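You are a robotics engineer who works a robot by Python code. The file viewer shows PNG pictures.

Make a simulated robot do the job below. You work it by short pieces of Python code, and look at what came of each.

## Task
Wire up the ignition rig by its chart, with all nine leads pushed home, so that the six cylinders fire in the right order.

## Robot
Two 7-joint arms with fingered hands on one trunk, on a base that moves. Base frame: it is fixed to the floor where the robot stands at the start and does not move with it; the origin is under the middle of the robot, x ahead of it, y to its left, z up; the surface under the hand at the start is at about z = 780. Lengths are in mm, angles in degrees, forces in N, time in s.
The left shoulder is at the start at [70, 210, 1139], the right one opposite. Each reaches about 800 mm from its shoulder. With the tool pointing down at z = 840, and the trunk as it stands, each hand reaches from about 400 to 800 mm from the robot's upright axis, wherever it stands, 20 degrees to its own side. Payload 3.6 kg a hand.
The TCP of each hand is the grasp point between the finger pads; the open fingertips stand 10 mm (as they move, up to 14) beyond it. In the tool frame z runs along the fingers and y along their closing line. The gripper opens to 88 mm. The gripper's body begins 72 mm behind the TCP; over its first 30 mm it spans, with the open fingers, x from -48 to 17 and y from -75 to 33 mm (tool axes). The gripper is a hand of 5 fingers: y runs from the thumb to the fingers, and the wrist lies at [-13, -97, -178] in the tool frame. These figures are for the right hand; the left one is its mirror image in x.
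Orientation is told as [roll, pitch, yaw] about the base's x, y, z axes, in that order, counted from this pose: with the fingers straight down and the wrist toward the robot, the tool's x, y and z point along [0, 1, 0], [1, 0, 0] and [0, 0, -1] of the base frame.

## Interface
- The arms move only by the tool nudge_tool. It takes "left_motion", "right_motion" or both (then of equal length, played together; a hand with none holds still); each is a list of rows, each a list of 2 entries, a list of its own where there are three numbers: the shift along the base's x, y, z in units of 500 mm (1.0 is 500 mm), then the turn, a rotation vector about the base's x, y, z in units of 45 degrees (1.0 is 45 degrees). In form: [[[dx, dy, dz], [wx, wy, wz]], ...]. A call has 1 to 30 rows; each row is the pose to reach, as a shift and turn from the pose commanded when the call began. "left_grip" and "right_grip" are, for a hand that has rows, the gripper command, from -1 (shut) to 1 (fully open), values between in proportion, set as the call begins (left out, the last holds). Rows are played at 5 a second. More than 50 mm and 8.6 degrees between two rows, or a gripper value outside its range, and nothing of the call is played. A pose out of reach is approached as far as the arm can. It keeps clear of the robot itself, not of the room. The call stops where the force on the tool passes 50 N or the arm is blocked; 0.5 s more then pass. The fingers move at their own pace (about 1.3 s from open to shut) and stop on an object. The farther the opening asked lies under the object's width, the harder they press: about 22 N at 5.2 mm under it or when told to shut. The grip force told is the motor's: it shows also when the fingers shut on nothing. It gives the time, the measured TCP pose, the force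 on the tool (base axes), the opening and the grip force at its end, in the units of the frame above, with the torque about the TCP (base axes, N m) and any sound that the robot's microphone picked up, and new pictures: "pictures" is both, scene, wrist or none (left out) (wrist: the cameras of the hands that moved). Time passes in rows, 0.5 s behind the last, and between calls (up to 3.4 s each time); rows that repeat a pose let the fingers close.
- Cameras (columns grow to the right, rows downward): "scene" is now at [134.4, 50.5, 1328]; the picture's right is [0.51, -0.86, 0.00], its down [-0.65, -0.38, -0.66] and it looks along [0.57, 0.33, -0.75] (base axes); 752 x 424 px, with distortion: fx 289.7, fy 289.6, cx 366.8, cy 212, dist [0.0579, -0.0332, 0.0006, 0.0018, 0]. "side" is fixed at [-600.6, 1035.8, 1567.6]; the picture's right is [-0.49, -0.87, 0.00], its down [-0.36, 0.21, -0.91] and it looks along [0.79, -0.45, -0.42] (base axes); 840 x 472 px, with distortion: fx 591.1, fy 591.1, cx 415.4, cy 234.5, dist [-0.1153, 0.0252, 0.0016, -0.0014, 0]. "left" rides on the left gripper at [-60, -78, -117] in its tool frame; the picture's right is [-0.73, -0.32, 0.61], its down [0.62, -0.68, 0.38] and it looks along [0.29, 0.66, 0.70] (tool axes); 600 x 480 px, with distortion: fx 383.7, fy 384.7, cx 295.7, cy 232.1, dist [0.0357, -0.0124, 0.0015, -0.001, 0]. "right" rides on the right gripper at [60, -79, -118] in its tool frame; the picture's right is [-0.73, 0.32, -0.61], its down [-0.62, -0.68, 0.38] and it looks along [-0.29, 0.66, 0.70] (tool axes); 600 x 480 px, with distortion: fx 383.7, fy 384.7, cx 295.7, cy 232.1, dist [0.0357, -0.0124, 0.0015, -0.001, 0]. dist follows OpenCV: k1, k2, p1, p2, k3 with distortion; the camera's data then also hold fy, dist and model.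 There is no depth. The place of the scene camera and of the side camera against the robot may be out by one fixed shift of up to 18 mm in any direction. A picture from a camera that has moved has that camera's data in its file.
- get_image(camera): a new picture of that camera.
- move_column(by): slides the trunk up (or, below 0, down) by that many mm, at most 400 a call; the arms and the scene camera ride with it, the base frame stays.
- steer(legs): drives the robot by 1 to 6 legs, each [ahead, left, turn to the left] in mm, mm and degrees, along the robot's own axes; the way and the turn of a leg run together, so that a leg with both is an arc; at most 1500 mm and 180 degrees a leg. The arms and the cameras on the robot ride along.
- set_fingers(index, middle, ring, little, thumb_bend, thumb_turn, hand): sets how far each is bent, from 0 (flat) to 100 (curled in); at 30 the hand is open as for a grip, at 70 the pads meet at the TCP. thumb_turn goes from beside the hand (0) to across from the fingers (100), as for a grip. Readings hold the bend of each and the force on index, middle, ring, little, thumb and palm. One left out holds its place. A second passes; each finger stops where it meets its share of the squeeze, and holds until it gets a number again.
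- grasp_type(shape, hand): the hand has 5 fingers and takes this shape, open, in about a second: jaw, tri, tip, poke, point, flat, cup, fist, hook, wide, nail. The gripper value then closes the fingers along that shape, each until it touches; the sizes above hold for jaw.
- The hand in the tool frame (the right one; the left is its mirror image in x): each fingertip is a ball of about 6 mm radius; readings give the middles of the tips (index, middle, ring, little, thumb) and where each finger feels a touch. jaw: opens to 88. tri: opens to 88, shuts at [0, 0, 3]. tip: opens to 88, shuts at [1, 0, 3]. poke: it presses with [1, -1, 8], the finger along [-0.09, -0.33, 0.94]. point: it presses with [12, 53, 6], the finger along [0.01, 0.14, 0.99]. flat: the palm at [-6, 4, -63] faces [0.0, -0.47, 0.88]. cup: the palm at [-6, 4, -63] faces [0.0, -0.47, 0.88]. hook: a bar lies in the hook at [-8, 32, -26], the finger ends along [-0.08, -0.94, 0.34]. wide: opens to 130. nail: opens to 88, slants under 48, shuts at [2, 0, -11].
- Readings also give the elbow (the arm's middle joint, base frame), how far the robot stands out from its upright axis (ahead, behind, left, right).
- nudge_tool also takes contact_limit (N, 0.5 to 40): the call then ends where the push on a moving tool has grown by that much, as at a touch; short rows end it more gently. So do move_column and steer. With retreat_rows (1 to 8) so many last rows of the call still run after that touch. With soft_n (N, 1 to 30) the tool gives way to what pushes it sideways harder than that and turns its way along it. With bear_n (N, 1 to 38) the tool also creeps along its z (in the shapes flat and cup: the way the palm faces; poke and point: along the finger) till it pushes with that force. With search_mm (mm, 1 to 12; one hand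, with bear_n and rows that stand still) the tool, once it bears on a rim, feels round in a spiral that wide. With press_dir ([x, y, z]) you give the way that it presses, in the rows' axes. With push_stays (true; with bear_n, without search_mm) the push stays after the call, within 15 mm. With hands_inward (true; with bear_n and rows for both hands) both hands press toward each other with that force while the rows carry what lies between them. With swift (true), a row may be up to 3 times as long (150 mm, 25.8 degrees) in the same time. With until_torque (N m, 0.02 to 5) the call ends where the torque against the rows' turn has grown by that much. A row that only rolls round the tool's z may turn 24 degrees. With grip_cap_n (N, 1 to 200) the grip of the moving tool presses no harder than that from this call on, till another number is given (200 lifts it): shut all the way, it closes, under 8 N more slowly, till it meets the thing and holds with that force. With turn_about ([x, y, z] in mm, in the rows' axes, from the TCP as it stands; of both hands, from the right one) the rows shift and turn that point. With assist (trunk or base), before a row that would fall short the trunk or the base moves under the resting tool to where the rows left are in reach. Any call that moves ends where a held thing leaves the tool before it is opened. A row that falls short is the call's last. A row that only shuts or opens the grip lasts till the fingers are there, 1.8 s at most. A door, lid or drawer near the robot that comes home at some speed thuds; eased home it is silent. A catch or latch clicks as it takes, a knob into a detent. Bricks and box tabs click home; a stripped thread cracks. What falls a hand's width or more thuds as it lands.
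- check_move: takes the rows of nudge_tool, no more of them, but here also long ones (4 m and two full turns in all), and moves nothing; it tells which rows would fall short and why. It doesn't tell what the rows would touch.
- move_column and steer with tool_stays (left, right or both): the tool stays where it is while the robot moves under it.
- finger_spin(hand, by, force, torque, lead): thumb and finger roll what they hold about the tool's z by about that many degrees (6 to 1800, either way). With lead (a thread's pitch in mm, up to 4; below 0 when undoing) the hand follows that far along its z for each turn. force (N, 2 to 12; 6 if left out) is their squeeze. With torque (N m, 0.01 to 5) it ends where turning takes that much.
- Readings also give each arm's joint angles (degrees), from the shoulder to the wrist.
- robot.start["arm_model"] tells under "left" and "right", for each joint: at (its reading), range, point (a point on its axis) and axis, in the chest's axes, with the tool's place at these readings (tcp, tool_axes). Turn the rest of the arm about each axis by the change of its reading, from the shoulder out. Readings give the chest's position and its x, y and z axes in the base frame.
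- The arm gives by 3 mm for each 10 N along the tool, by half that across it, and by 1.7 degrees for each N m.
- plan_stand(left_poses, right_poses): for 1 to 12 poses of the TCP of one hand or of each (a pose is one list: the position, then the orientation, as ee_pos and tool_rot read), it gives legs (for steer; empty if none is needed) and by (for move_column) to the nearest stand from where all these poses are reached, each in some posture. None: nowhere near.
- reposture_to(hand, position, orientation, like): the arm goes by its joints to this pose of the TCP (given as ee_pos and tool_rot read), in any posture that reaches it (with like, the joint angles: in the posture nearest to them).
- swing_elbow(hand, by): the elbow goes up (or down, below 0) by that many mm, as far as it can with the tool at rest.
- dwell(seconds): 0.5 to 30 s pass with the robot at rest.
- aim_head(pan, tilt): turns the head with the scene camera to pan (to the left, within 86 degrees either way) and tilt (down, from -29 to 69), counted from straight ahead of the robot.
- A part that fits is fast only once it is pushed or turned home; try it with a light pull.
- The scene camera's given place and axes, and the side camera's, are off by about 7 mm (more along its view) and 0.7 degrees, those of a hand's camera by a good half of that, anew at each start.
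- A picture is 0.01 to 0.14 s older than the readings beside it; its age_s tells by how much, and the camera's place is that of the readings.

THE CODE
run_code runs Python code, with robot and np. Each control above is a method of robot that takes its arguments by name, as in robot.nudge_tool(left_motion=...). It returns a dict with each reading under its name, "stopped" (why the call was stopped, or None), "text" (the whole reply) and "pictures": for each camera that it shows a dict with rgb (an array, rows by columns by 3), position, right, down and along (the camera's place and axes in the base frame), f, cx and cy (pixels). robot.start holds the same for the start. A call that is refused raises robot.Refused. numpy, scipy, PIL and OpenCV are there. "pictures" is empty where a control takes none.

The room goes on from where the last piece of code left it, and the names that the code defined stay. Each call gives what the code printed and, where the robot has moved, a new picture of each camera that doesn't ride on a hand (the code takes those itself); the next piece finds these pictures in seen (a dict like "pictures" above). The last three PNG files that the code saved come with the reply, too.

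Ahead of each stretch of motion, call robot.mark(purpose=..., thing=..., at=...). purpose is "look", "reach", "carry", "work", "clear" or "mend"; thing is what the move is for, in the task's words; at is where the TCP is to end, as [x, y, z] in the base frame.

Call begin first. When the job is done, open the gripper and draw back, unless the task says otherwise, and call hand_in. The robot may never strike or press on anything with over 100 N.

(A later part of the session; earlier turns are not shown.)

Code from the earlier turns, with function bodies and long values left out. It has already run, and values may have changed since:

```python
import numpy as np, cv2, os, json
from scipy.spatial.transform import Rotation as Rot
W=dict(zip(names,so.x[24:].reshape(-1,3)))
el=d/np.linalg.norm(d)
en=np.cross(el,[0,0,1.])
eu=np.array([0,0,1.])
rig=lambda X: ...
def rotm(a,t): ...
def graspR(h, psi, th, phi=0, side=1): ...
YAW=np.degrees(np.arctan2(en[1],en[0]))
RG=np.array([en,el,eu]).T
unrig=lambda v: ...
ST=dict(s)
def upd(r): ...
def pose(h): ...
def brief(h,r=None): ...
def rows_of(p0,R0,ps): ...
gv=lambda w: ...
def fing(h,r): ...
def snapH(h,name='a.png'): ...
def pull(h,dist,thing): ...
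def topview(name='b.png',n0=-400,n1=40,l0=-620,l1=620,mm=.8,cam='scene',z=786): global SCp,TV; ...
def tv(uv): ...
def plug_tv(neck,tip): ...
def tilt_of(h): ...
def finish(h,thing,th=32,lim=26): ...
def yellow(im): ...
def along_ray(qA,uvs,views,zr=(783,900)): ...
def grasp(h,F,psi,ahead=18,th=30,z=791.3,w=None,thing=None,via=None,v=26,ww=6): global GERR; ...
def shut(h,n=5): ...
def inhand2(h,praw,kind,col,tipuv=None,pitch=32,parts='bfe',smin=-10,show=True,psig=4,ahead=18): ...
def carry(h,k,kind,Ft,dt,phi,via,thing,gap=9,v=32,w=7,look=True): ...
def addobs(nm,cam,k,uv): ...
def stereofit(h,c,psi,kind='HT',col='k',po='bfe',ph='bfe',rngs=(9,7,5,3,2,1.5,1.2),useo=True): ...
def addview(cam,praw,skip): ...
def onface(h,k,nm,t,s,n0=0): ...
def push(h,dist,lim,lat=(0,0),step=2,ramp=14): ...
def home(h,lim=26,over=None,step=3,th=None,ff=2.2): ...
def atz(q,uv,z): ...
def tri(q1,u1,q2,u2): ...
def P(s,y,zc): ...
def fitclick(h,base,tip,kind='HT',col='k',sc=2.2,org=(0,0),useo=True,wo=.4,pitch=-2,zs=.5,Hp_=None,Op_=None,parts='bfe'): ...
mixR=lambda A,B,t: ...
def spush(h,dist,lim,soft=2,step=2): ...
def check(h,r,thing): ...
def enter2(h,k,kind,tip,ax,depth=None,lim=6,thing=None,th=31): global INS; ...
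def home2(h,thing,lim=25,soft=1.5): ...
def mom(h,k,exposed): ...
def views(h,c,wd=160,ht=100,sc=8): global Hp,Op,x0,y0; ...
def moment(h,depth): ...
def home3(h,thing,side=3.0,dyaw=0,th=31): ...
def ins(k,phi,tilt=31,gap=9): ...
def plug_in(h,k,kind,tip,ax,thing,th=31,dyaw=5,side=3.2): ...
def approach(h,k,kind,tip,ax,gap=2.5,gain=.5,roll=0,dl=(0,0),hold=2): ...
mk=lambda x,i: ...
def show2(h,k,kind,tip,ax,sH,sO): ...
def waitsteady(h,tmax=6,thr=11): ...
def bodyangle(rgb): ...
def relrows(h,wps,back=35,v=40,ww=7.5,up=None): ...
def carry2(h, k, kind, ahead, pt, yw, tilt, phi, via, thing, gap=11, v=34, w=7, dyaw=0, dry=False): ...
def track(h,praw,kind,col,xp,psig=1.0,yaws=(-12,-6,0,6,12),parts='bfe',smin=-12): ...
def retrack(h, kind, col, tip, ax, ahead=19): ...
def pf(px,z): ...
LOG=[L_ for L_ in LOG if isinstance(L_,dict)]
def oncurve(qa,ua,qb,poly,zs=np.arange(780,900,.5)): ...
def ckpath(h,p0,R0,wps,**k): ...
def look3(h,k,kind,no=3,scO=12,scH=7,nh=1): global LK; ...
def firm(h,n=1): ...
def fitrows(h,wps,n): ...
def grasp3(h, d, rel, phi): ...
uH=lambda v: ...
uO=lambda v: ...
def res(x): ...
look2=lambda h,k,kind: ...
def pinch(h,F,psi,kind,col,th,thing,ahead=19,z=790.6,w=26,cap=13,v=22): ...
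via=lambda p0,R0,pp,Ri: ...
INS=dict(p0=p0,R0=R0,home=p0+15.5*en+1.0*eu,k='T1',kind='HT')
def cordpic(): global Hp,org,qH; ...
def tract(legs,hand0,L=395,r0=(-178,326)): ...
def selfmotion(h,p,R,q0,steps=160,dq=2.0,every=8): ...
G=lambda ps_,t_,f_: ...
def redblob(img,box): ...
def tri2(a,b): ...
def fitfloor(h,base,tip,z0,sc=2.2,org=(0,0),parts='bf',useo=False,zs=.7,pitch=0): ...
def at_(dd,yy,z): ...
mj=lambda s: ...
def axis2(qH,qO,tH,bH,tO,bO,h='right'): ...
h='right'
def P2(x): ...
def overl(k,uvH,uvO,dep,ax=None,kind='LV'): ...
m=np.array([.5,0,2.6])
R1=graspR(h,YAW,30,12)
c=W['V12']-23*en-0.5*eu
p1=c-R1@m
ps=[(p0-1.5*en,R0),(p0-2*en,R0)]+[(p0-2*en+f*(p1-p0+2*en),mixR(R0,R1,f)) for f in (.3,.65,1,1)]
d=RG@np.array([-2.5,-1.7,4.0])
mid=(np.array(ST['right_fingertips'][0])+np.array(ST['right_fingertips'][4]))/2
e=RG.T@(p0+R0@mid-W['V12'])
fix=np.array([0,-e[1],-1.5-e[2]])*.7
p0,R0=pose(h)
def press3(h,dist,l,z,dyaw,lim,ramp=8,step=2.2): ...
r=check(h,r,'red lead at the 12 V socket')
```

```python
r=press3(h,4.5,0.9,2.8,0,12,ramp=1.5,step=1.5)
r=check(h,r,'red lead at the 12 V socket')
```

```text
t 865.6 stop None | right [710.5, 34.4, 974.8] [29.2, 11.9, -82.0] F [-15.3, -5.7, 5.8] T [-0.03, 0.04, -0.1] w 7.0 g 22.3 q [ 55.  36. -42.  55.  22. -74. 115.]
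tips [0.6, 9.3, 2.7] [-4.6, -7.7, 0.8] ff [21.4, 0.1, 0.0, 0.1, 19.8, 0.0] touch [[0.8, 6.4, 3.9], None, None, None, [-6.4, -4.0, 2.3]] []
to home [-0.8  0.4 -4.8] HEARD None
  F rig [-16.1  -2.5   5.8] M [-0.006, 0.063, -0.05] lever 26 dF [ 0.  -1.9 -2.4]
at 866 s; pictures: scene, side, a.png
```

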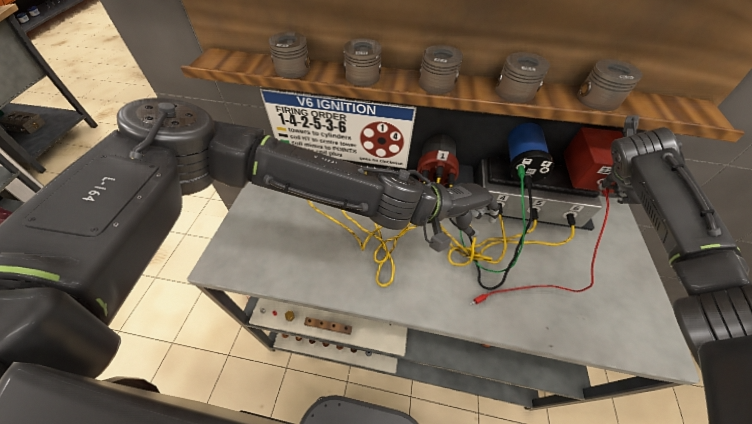

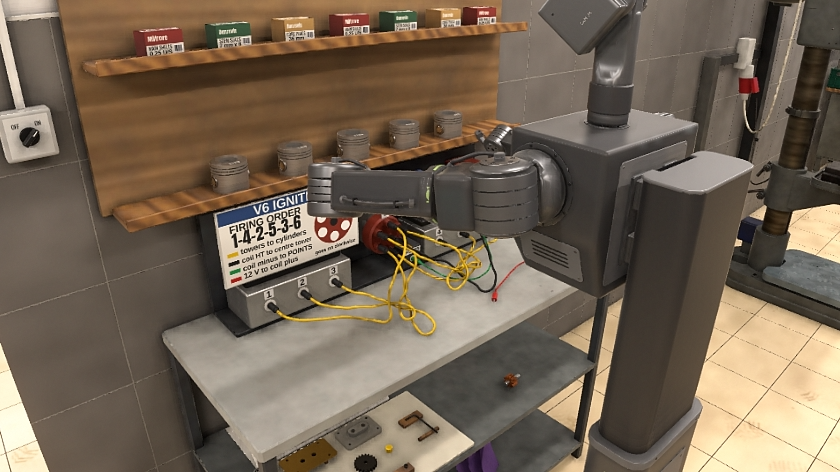

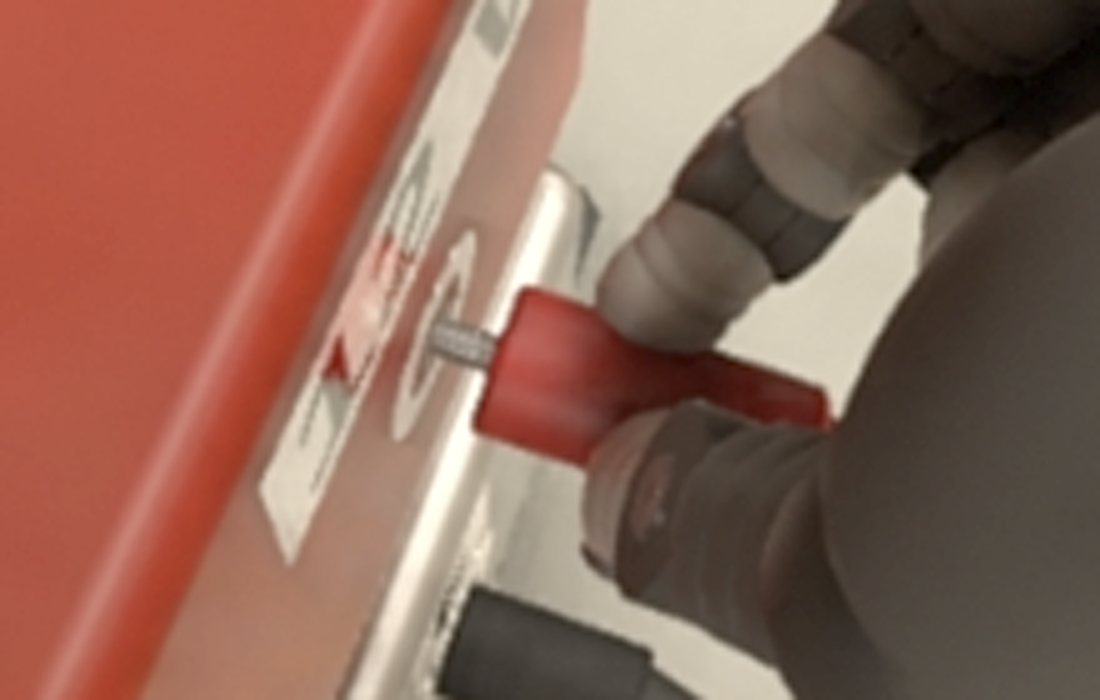

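```python
for r in LOG:
    for hh in ('left','right'):
        ff=r.get(hh+'_finger forces')
        if ff and ff[0]>10:
            t=r[hh+'_fingertips']; 
            print(r['time_s'],hh[0],'rig',np.round(rig(np.array(r[hh+'_ee_pos'])),1),'rot',r[hh+'_tool_rot'],'F',np.round(RG.T@r[hh+'_wrist_force'],1),'w',r[hh+'_gripper_width'],t[0],t[4],ff[0],ff[4],r.get('heard'))
```

```text
490.3 l rig [-53.2 -33.  922. ] rot [-22.1, 11.8, 101.6] F [ 0.8 -0.3 -0.1] w 3.3 [-1.2, 8.6, 4.6] [-1.3, -12.5, 2.7] 23.4 23.4 None
491.1 l rig [-53.1 -32.8 921.8] rot [-22.2, 11.6, 101.5] F [-0.2  0.  -0.9] w 2.2 [-0.9, 6.0, 2.6] [-17.7, -5.2, 0.5] 25.6 25.3 None
491.9 l rig [-53.1 -32.9 921.9] rot [-22.2, 11.6, 101.5] F [ 0.8 -0.3 -0.3] w 2.2 [-0.9, 6.0, 2.6] [-19.1, -3.9, -0.9] 26.6 26.5 None
492.7 l rig [-53.1 -32.8 921.8] rot [-22.2, 11.6, 101.5] F [-0.3 -0.4 -0.8] w 1.9 [-0.7, 3.0, 3.9] [-20.9, -0.1, -2.0] 29.0 28.4 None
532.7 l rig [ -39.6 -202.   954.4] rot [-31.9, 31.7, 102.0] F [-2.6 -0.5 -0.2] w 8.3 [-0.5, 11.6, 3.9] [-0.6, -10.4, 1.7] 11.1 10.7 None
533.4 l rig [ -39.6 -202.1  954.6] rot [-31.8, 31.7, 101.6] F [-2.4 -0.3 -1.1] w 6.8 [-0.8, 10.0, 3.7] [-0.6, -10.4, 1.7] 20.4 20.0 None
535.2 l rig [ -28.8 -204.5  955.9] rot [-29.9, 31.6, 106.7] F [-13.7   1.5  -3.4] w 6.2 [0.4, 11.1, 3.6] [2.2, -9.2, 2.3] 22.7 19.9 None
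537.3 l rig [ -14.3 -204.2  956.4] rot [-29.8, 31.7, 106.8] F [-20.5  -0.1  -1.3] w 6.8 [-0.3, 12.0, 4.3] [4.7, -9.3, 1.0] 23.3 22.2 snap
538.8 l rig [ -18.7 -204.2  955.4] rot [-30.5, 31.7, 106.4] F [ 5.6  0.7 -1. ] w 6.7 [-0.8, 10.7, 4.0] [0.8, -9.4, 2.4] 20.7 19.4 None
554.7 r rig [-35.1 -29.4 903.1] rot [42.8, -15.1, 0.0] F [-0.7  0.7  1.4] w 8.5 [0.8, 9.2, 4.5] [-1.2, -12.1, 2.5] 11.3 10.6 None
566.6 r rig [-39.5 -33.3 928. ] rot [29.6, 24.2, -84.8] F [ 0.2 -0.6  0. ] w 9.1 [1.1, 9.2, 3.0] [-0.2, -10.1, 1.5] 19.9 17.6 None
568.3 r rig [-29.3 -32.5 929.8] rot [29.5, 24.0, -85.0] F [-10.3  -3.5   1.5] w 7.6 [1.1, 9.2, 3.0] [-2.1, -8.3, 0.5] 22.6 17.9 None
570.5 r rig [-14.6 -33.5 930.6] rot [29.2, 24.1, -85.0] F [-16.2  -1.8   2.2] w 7.6 [0.3, 9.3, 2.9] [-3.9, -9.1, 0.9] 20.0 19.6 snap
571.8 r rig [-19.8 -34.4 930.1] rot [29.7, 24.0, -84.9] F [ 4.9 -3.5  0.2] w 7.7 [1.7, 8.6, 2.4] [-1.3, -9.1, 1.0] 21.3 16.5 None
594.6 r rig [-156.6 -364.4  790.1] rot [27.4, -0.1, -112.9] F [0.6 0.2 1.6] w 6.4 [0.8, 7.7, 2.3] [2.0, -10.8, 3.0] 13.5 14.1 None
602.2 r rig [ -27.4 -179.1  983.2] rot [27.9, 13.9, -78.5] F [-1.4  0.6 -1. ] w 5.3 [0.6, 8.5, 3.0] [1.2, -9.0, 3.5] 13.0 11.9 None
604.4 r rig [ -21.9 -178.8  984.9] rot [31.2, 13.9, -80.7] F [-10.8  -1.   -1.1] w 5.1 [0.9, 8.5, 4.0] [-0.1, -8.9, 2.4] 22.9 21.6 None
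606.1 r rig [ -13.6 -179.3  986.5] rot [31.1, 14.0, -80.9] F [-15.7  -0.5  -1. ] w 5.0 [-0.1, 10.6, 4.5] [-3.5, -7.5, 1.0] 23.1 22.1 snap
607.3 r rig [ -16.9 -178.6  982.5] rot [31.5, 14.0, -80.7] F [ 5.5 -2.6 -0.4] w 5.1 [1.3, 10.0, 5.0] [-0.8, -7.3, 2.2] 23.4 20.5 None
620.2 r rig [-67.7 449.  791.6] rot [27.0, 0.1, -26.3] F [1.4 0.5 2.6] w 10.0 [7.7, 10.0, 4.1] [-1.8, -9.6, 1.8] 11.7 14.8 None
632.5 r rig [-40.2 359.1 840.5] rot [31.6, 29.9, -78.6] F [-3.1 -2.4 -5.1] w 9.8 [7.5, 9.4, 3.7] [3.1, -12.6, 2.9] 14.5 11.5 None
635.4 r rig [-30.1 359.2 841.6] rot [29.7, 29.8, -82.2] F [-9.5  0.1 -2.2] w 8.1 [-0.1, 10.8, 2.2] [0.2, -10.1, 1.5] 22.7 21.3 None
637.7 r rig [-14.9 359.2 842.2] rot [29.4, 29.8, -82.6] F [-19.5  -1.4   2.1] w 8.1 [0.4, 11.1, 4.2] [-4.0, -9.5, 0.7] 22.7 22.3 snap
639.1 r rig [-20.  360.2 841.3] rot [30.2, 29.9, -82.0] F [ 6.8 -1.5 -0.8] w 8.0 [0.4, 11.1, 4.2] [-2.0, -9.7, 1.9] 22.1 20.5 None
665.8 r rig [-36.6  -2.3 947.5] rot [29.4, 12.5, -73.4] F [-3.7 -1.  -2.2] w 10.7 [0.1, 7.8, 2.5] [0.8, -9.9, 2.1] 10.7 10.0 None
670.5 r rig [-36.8  -1.4 943.2] rot [32.3, 13.4, -77.9] F [ 0.2  0.8 -0.1] w 9.9 [1.7, 7.6, 3.0] [0.7, -13.0, 2.5] 19.5 19.2 None
672.1 r rig [-27.9  -1.2 943. ] rot [31.3, 13.3, -81.1] F [-10.3  -1.2  -0.2] w 9.8 [1.7, 7.6, 3.0] [-1.3, -11.4, 1.5] 21.6 19.6 None
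674.4 r rig [-14.2  -2.9 945.8] rot [31.1, 13.2, -81.3] F [-18.4   0.5  -0.2] w 9.1 [1.7, 7.6, 3.0] [-3.8, -11.2, 1.3] 19.9 20.6 snap
676.0 r rig [-19.6  -0.1 943.6] rot [31.7, 13.4, -80.9] F [ 5.2 -5.7 -0.8] w 9.0 [0.9, 9.1, 2.9] [-1.8, -11.1, 1.5] 23.1 18.4 None
719.1 r rig [-205.6  262.1  790.7] rot [26.2, 0.1, -65.5] F [-0.3 -0.8 -0.4] w 9.7 [0.9, 9.8, 2.6] [-0.4, -8.8, 1.8] 11.4 11.3 None
722.7 r rig [-134.8   80.3  998.2] rot [27.9, 13.7, -73.5] F [0.3 0.1 0.5] w 9.6 [0.9, 9.8, 2.6] [-0.4, -8.8, 1.8] 10.9 10.8 None
726.6 r rig [-395.2 -256.8  998.3] rot [28.0, 13.8, -73.6] F [-0.6 -1.1 -0.3] w 9.6 [0.9, 9.8, 2.6] [-0.4, -8.8, 1.8] 11.1 11.1 None
742.2 r rig [-394.7 -255.2  998.9] rot [28.1, 13.6, -73.5] F [-0.7 -0.7  0.1] w 10.0 [3.9, 9.4, 2.6] [1.8, -9.2, 1.7] 11.2 11.1 None
783.9 r rig [-441.2 -247.9   10.6] rot [25.0, 8.6, 27.3] F [0.5 0.6 5.2] w 12.9 [1.5, 10.3, 2.6] [0.3, -8.6, 1.8] 11.3 9.9 None
853.2 r rig [ -28.2 -361.   971. ] rot [24.0, 14.0, -78.1] F [ 0.6 -0.4 -0.3] w 5.1 [1.0, 6.5, 2.4] [-0.8, -9.9, 1.3] 16.1 16.1 None
855.8 r rig [ -23.2 -362.5  972.5] rot [23.9, 14.0, -78.1] F [-5.1  0.   0.7] w 5.5 [0.8, 8.5, 3.1] [0.0, -9.1, 1.2] 19.6 19.9 None
857.1 r rig [ -20.3 -362.8  973. ] rot [29.0, 13.7, -78.6] F [-17.4   1.9  -1. ] w 5.4 [0.8, 8.5, 3.1] [-3.0, -8.5, 0.4] 18.4 20.5 None
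858.9 r rig [ -11.8 -362.5  976.9] rot [28.9, 13.7, -78.9] F [-8.8 -1.   1.1] w 3.2 [1.1, 5.7, 2.6] [-8.7, -5.9, 0.2] 18.8 17.5 None
862.6 r rig [ -24.6 -360.8  971. ] rot [30.0, 12.0, -78.4] F [-0.2 -1.   1.5] w 7.6 [0.6, 9.3, 2.7] [-0.4, -8.8, 2.1] 16.9 18.1 None
864.2 r rig [ -20.7 -360.9  971.7] rot [29.2, 12.1, -81.7] F [-12.7  -1.9   7.6] w 7.0 [0.6, 9.3, 2.7] [-1.9, -7.9, 2.3] 20.9 21.1 None
865.6 r rig [ -18.3 -360.5  974.8] rot [29.2, 11.9, -82.0] F [-16.1  -2.5   5.8] w 7.0 [0.6, 9.3, 2.7] [-4.6, -7.7, 0.8] 21.4 19.8 None
at 866 s; pictures: none, as the robot has not moved
```

```python
p0,R0=pose(h); d=RG@np.array([-26.6,-3.2,-2.2])
robot.mark(purpose='mend',thing='red plug at the 12 V socket: grip behind its shoulder',at=(unrig(-37.7,-360.5,968) if unrig.__code__.co_argcount==3 else unrig(np.array([-37.7,-360.5,968]))).tolist())
a=RG@np.array([-6,-2.5,1.0])
ps=[(p0+a*.7,R0),(p0+a,R0)]+[(p0+a+f*(d-a),R0) for f in (.25,.6,.9,1,1)]
r=upd(robot.nudge_tool(right_motion=rows_of(p0,R0,ps),right_grip=gv(17))); brief(h); fing(h,r)
Hp,Op=look3(h,'V12','LV',no=4,nh=3,scO=12,scH=7); overl('V12',None,None,8)
```

```text
t 867.6 stop None | right [690.8, 29.0, 967.7] [29.5, 12.2, -81.5] F [-0.8, 0.0, -0.2] T [0.02, 0.0, 0.01] w 15.0 g 0.1 q [ 49.  41. -40.  65.  22. -76. 118.]
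tips [-0.1, 14.0, 3.7] [-0.1, -14.8, 1.8] ff [0.0, 0.0, 0.0, 0.0, 0.0, 0.1] touch None []
tip rel socket [-37.7 -15.   -6.3]
tip rel socket [-37.2  12.8   1.4]
H shift [0. 0. 0.]
O shift [0. 0. 0.]
at 868 s; pictures: scene, side, H.png, O.png
```

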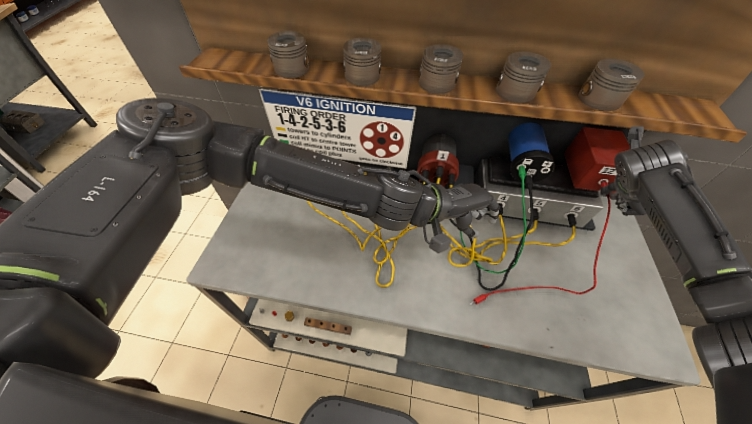

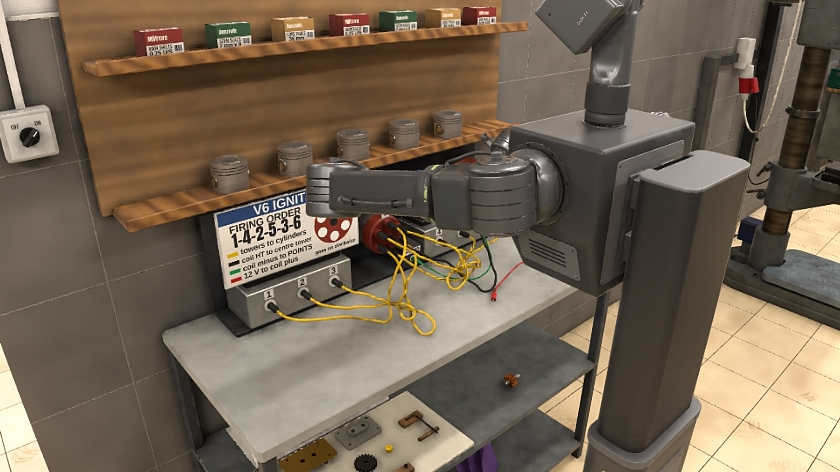

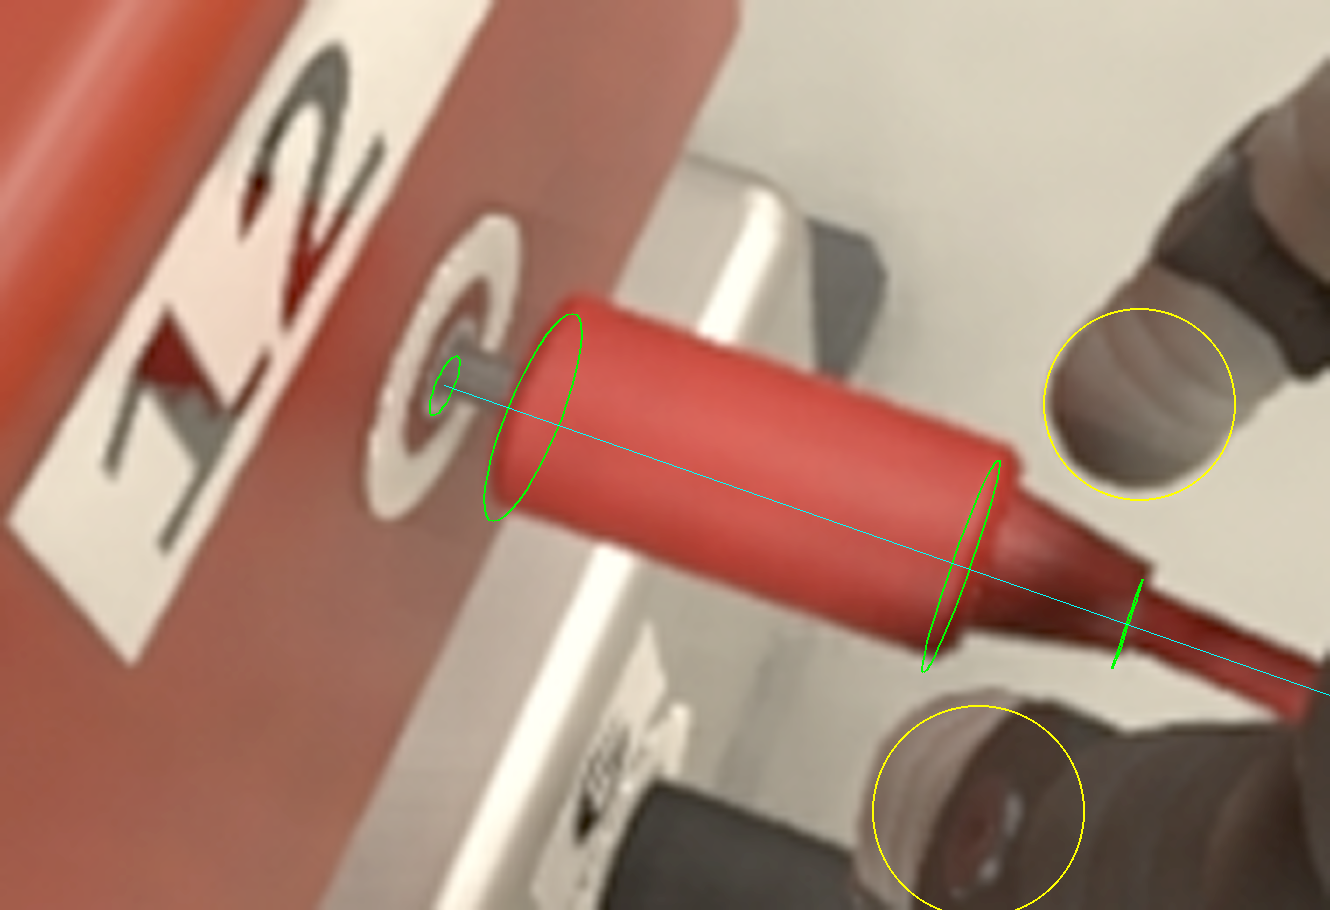

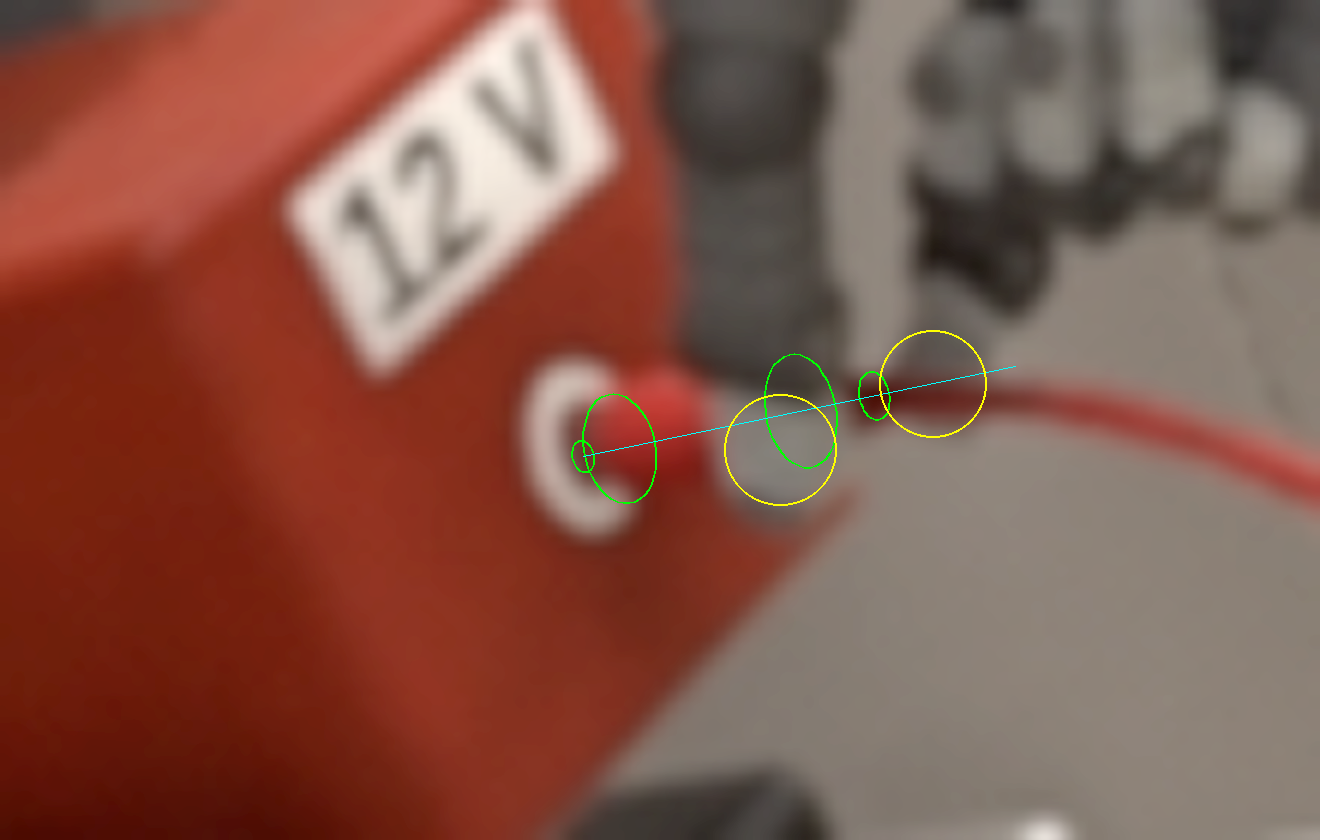

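```python
p0,R0=pose(h); d=RG@np.array([0.8,0.3,0.0])
robot.mark(purpose='reach',thing='red plug at the 12 V socket',at=(p0+d).tolist())
r=upd(robot.nudge_tool(right_motion=rows_of(p0,R0,[(p0+d,R0)]*3),right_grip=-1,grip_cap_n=200)); brief(h); fing(h,r)
INS['home']=pose(h)[0]+5.5*en
Hp,Op=look3(h,'V12','LV',no=4,nh=3,scO=12,scH=7); overl('V12',None,None,8); print(RG.T@ST['right_wrist_force'])
```

```text
t 869.5 stop None | right [691.0, 30.5, 964.2] [29.1, 12.1, -81.6] F [-5.2, -0.1, 0.1] T [0.01, 0.0, -0.02] w 1.3 g 21.9 q [ 49.  40. -40.  65.  22. -76. 118.]
tips [1.3, 0.1, 2.1] [-3.3, -1.6, 0.0] ff [17.0, 0.1, 0.1, 0.0, 12.3, 0.0] touch [[3.0, 0.9, -2.7], None, None, None, [1.4, -1.6, -2.3]] []
tip rel socket [-36.1  -0.5  -4.8]
tip rel socket [-41.    1.5  -4.8]
H shift [0. 0. 0.]
O shift [0. 0. 0.]
[-5.1  0.9  0.1]
at 870 s; pictures: scene, side, H.png, O.png
```

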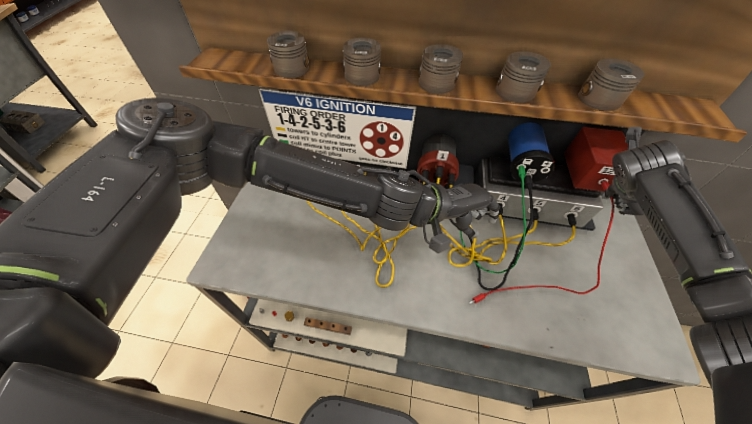

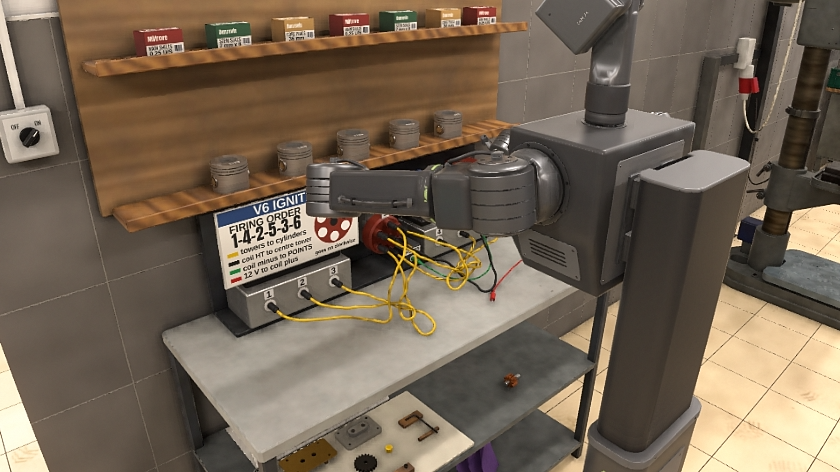

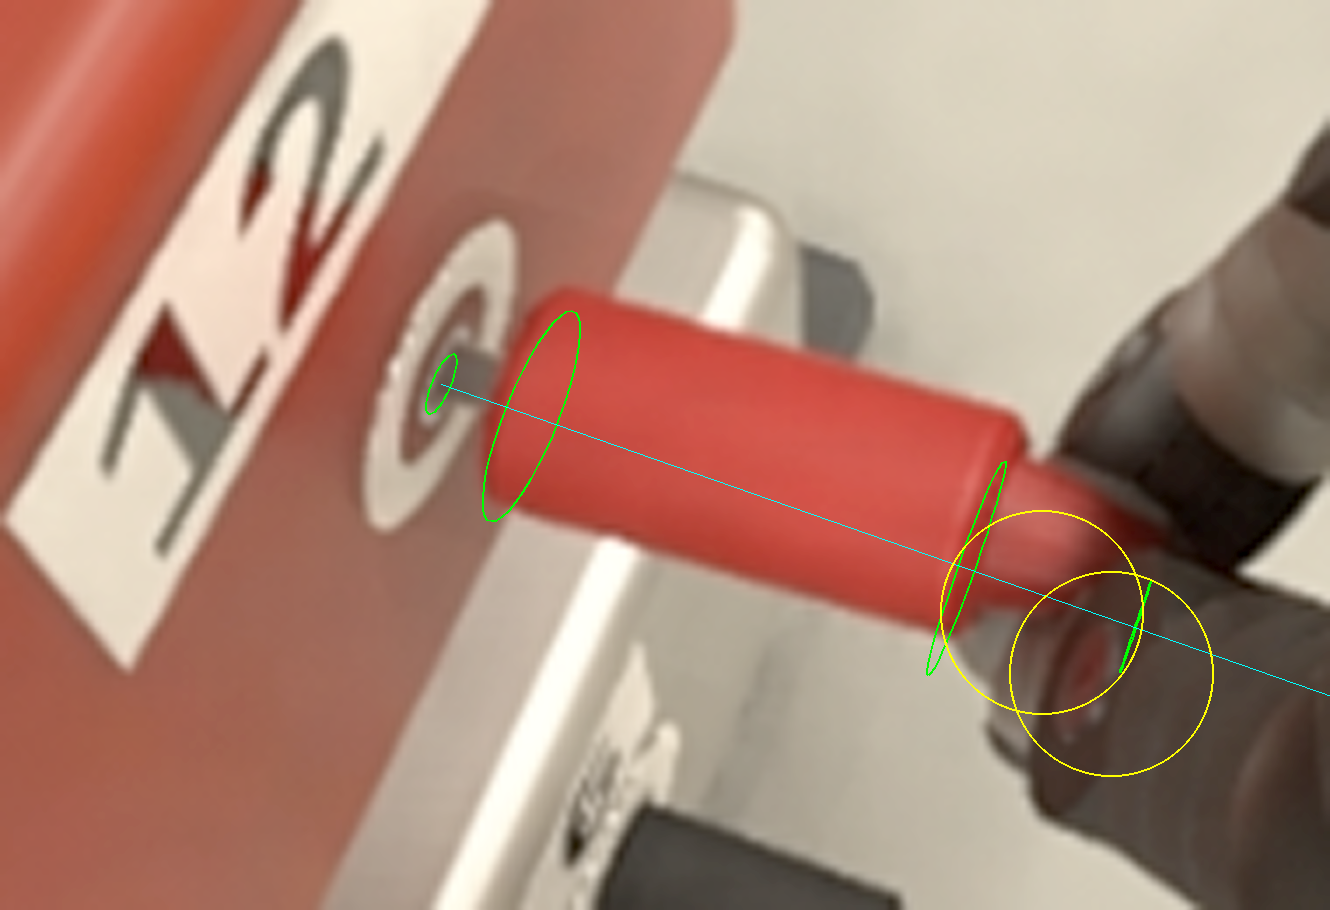

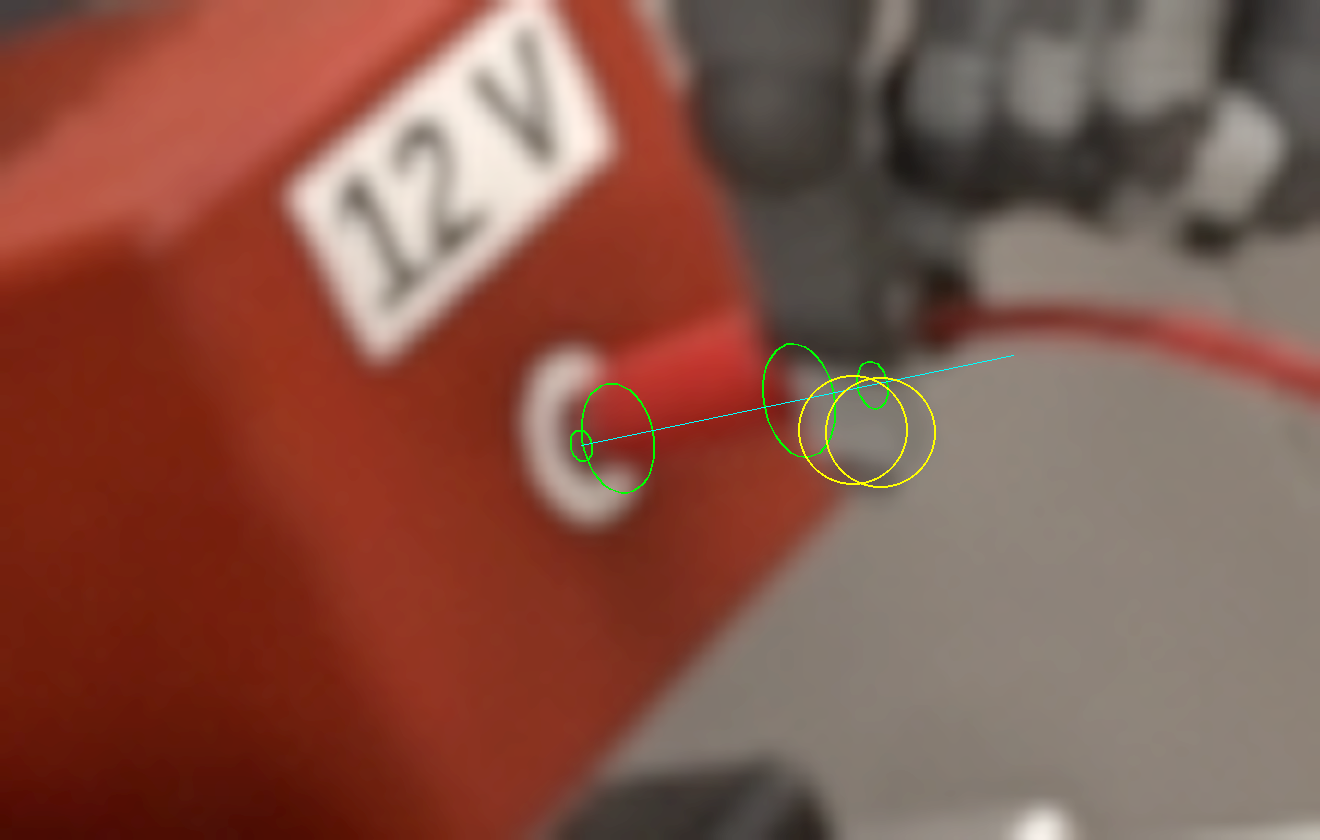

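```python
p0,R0=pose(h); robot.mark(purpose='work',thing='red lead home in the 12 V socket',at=(p0+6.5*en-2*eu).tolist())
INS['home']=p0+6.5*en-2*eu
r=press3(h,10,0.3,-3.8,0,17,ramp=6,step=2)
p=snapH(h); print(RG.T@ST['right_wrist_force'])
```

```text
t 871.2 stop None | right [693.8, 30.2, 960.6] [29.1, 12.0, -81.9] F [-18.9, -2.8, 0.8] T [-0.03, -0.11, -0.09] w 1.3 g 22.9 q [ 50.  39. -40.  61.  22. -75. 117.]
tips [2.1, -2.0, 0.6] [-4.2, 1.2, -2.1] ff [21.7, 0.1, 0.0, 0.1, 10.5, 0.0] touch [[4.0, -0.3, -5.1], None, None, None, [1.0, -2.7, -8.7]] []
to home [3.8 0.9 1.6] HEARD None
  F rig [-19.1   1.    0.8] M [-0.054, -0.114, -0.147] lever 28 dF [ 0.  -5.2  4. ]
[-19.1   1.    0.8]
at 871 s; pictures: scene, side, a.png
```

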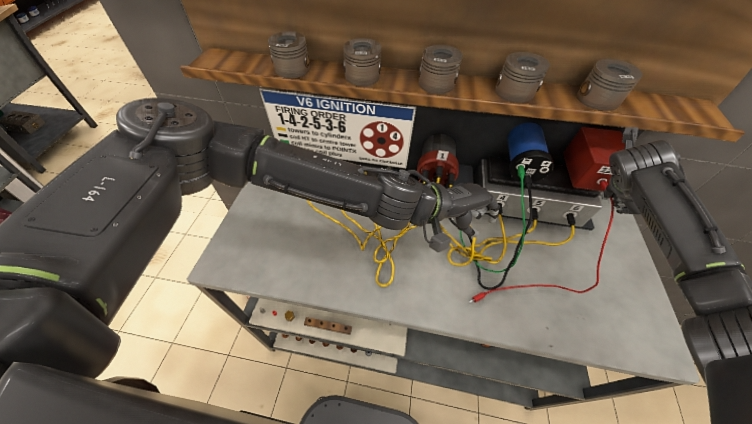

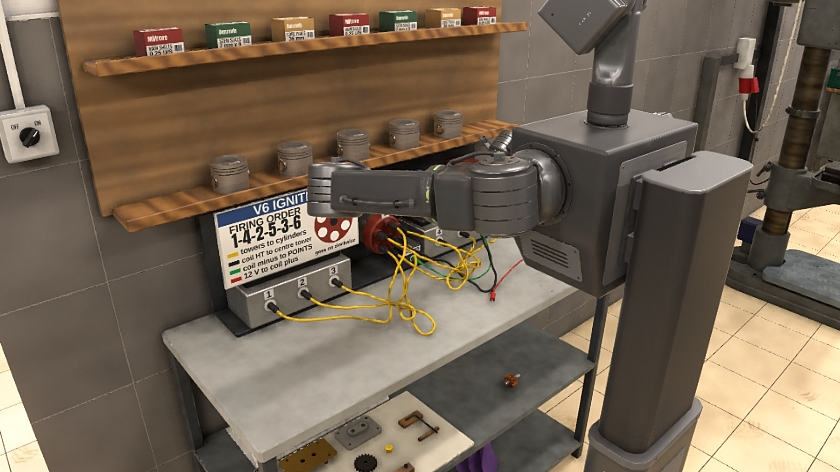

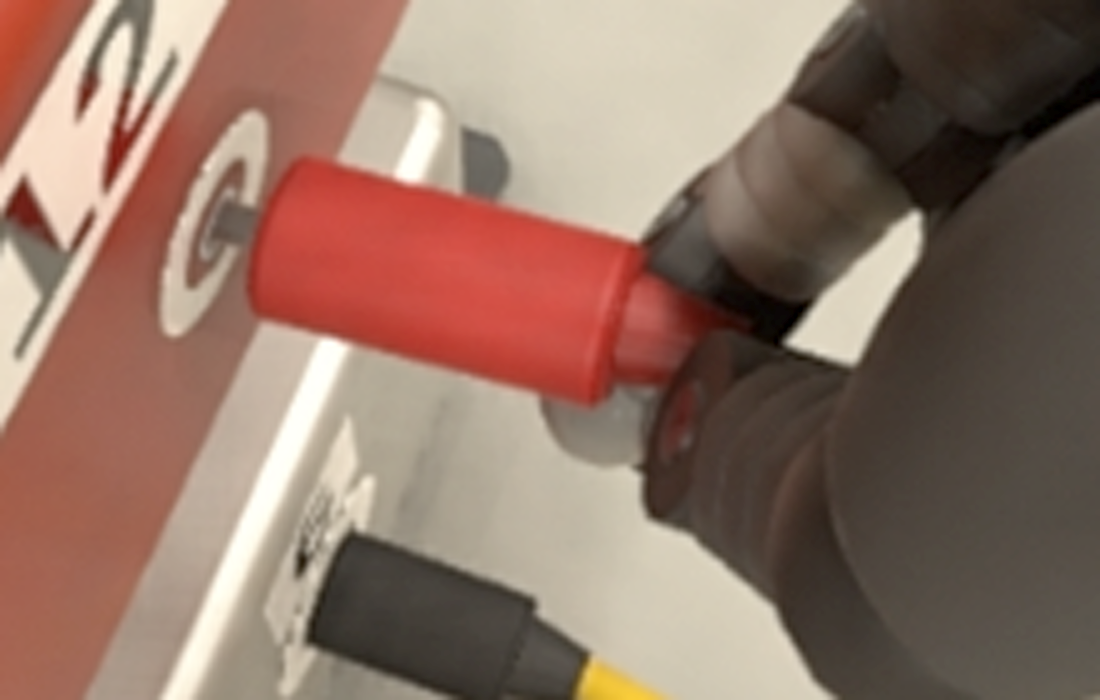

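```python
def momb(h,k,c_n=4):
    p0,R0=pose(h); F=np.array(ST[h+'_wrist_force']); T=np.array(ST[h+'_wrist_torque']); c=W[k]+c_n*en
    M=RG.T@(T-np.cross((c-p0)/1000,F)); lev=(c-p0)@en/1000
    print('F',RG.T@F,'M bore',np.round(M,3).tolist(),'lever %.0f'%(lev*1e3),'dF',np.array([0,M[2],-M[1]])/lev, 'TCP rel',RG.T@(p0-W[k])); return M
momb(h,'V12')
Hp,Op=look3(h,'V12','LV',no=4,nh=3,scO=12,scH=7); overl('V12',None,None,8)
for r in LOG[-9:]:
    p0=np.array(r['right_ee_pos']); F=np.array(r['right_wrist_force']); T=np.array(r['right_wrist_torque']); c=W['V12']+4*en
    print(r['time_s'],RG.T@F,np.round(RG.T@(T-np.cross((c-p0)/1000,F)),3).tolist())
```

```text
F [-19.1   1.    0.8] M bore [-0.045, 0.067, -0.158] lever 40 dF [ 0.  -4.  -1.7] TCP rel [-35.6  -1.4  -7.2]
tip rel socket [-33.4   0.3  -6.3]
tip rel socket [-40.3  -2.2  -7.7]
H shift [0. 0. 0.]
O shift [0. 0. 0.]
858.9 [-8.8 -1.   1.1] [0.0, 0.01, -0.108]
860.6 [-0.  -0.6  0.7] [-0.013, 0.01, 0.026]
861.4 [-0.1  0.4  0.5] [0.021, -0.021, -0.023]
862.6 [-0.2 -1.   1.5] [0.011, 0.04, -0.002]
864.2 [-12.7  -1.9   7.6] [0.013, 0.156, -0.027]
865.6 [-16.1  -2.5   5.8] [-0.007, 0.062, -0.054]
867.6 [-0.8  0.2 -0.2] [0.02, -0.012, 0.002]
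869.5 [-5.1  0.9  0.1] [0.013, 0.021, -0.063]
871.2 [-19.1   1.    0.8] [-0.045, 0.067, -0.158]
at 871 s; pictures: H.png, O.png
```

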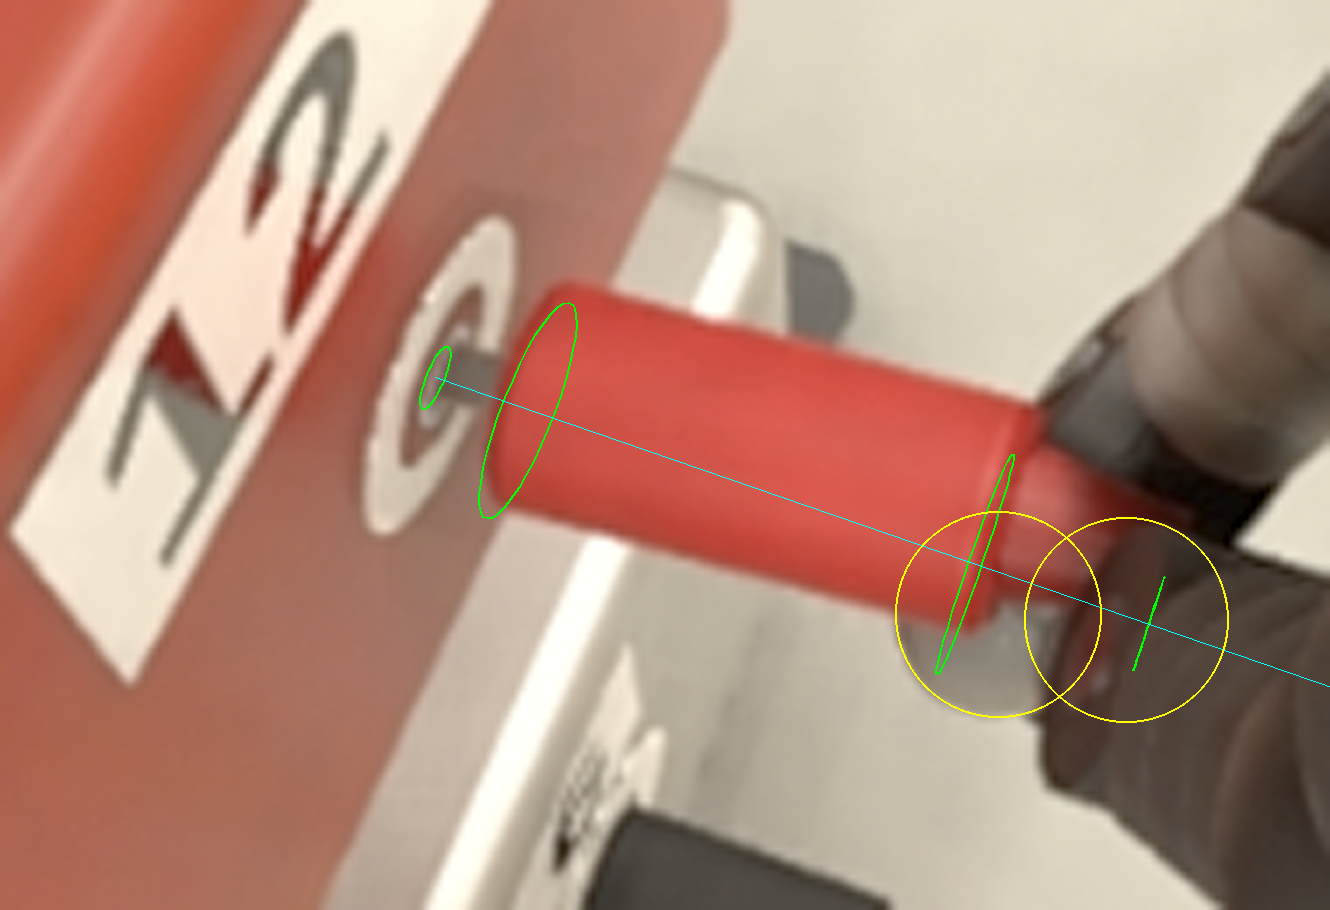

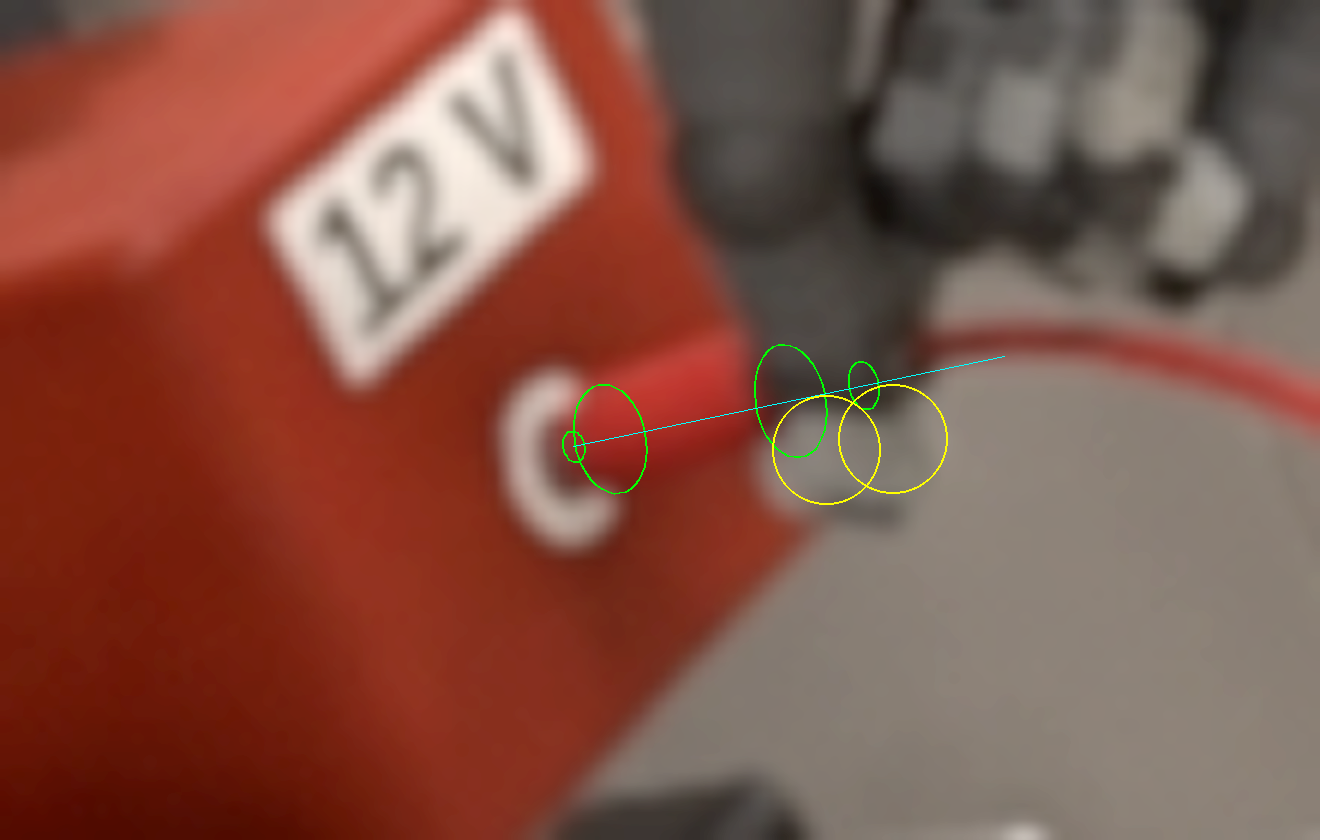

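```python
r=press3(h,2.4,3.8,0,0,12,ramp=1.6,step=.8)
momb(h,'V12'); r=check(h,r,'red lead at the 12 V socket') if False else r; p=snapH(h)
```

```text
t 872.2 stop None | right [695.1, 31.8, 960.9] [29.0, 12.0, -82.1] F [-26.1, -7.6, -2.4] T [0.0, -0.14, -0.17] w 1.2 g 22.2 q [ 50.  38. -41.  61.  21. -75. 118.]
tips [2.1, -2.0, 0.6] [-4.0, 1.7, -2.1] ff [27.8, 0.0, 0.1, 0.1, 9.5, 0.0] touch [[4.0, 1.1, -5.7], None, None, None, [1.0, -2.1, -7.8]] []
to home [ 2.2 -0.5  1.3] HEARD None
  F rig [-27.1  -2.2  -2.4] M [-0.023, -0.26, -0.113] lever 27 dF [ 0.  -4.1  9.5]
F [-27.1  -2.2  -2.4] M bore [-0.043, -0.041, -0.088] lever 38 dF [ 0.  -2.3  1.1] TCP rel [-34.   -0.1  -6.9]
at 872 s; pictures: scene, side, a.png
```

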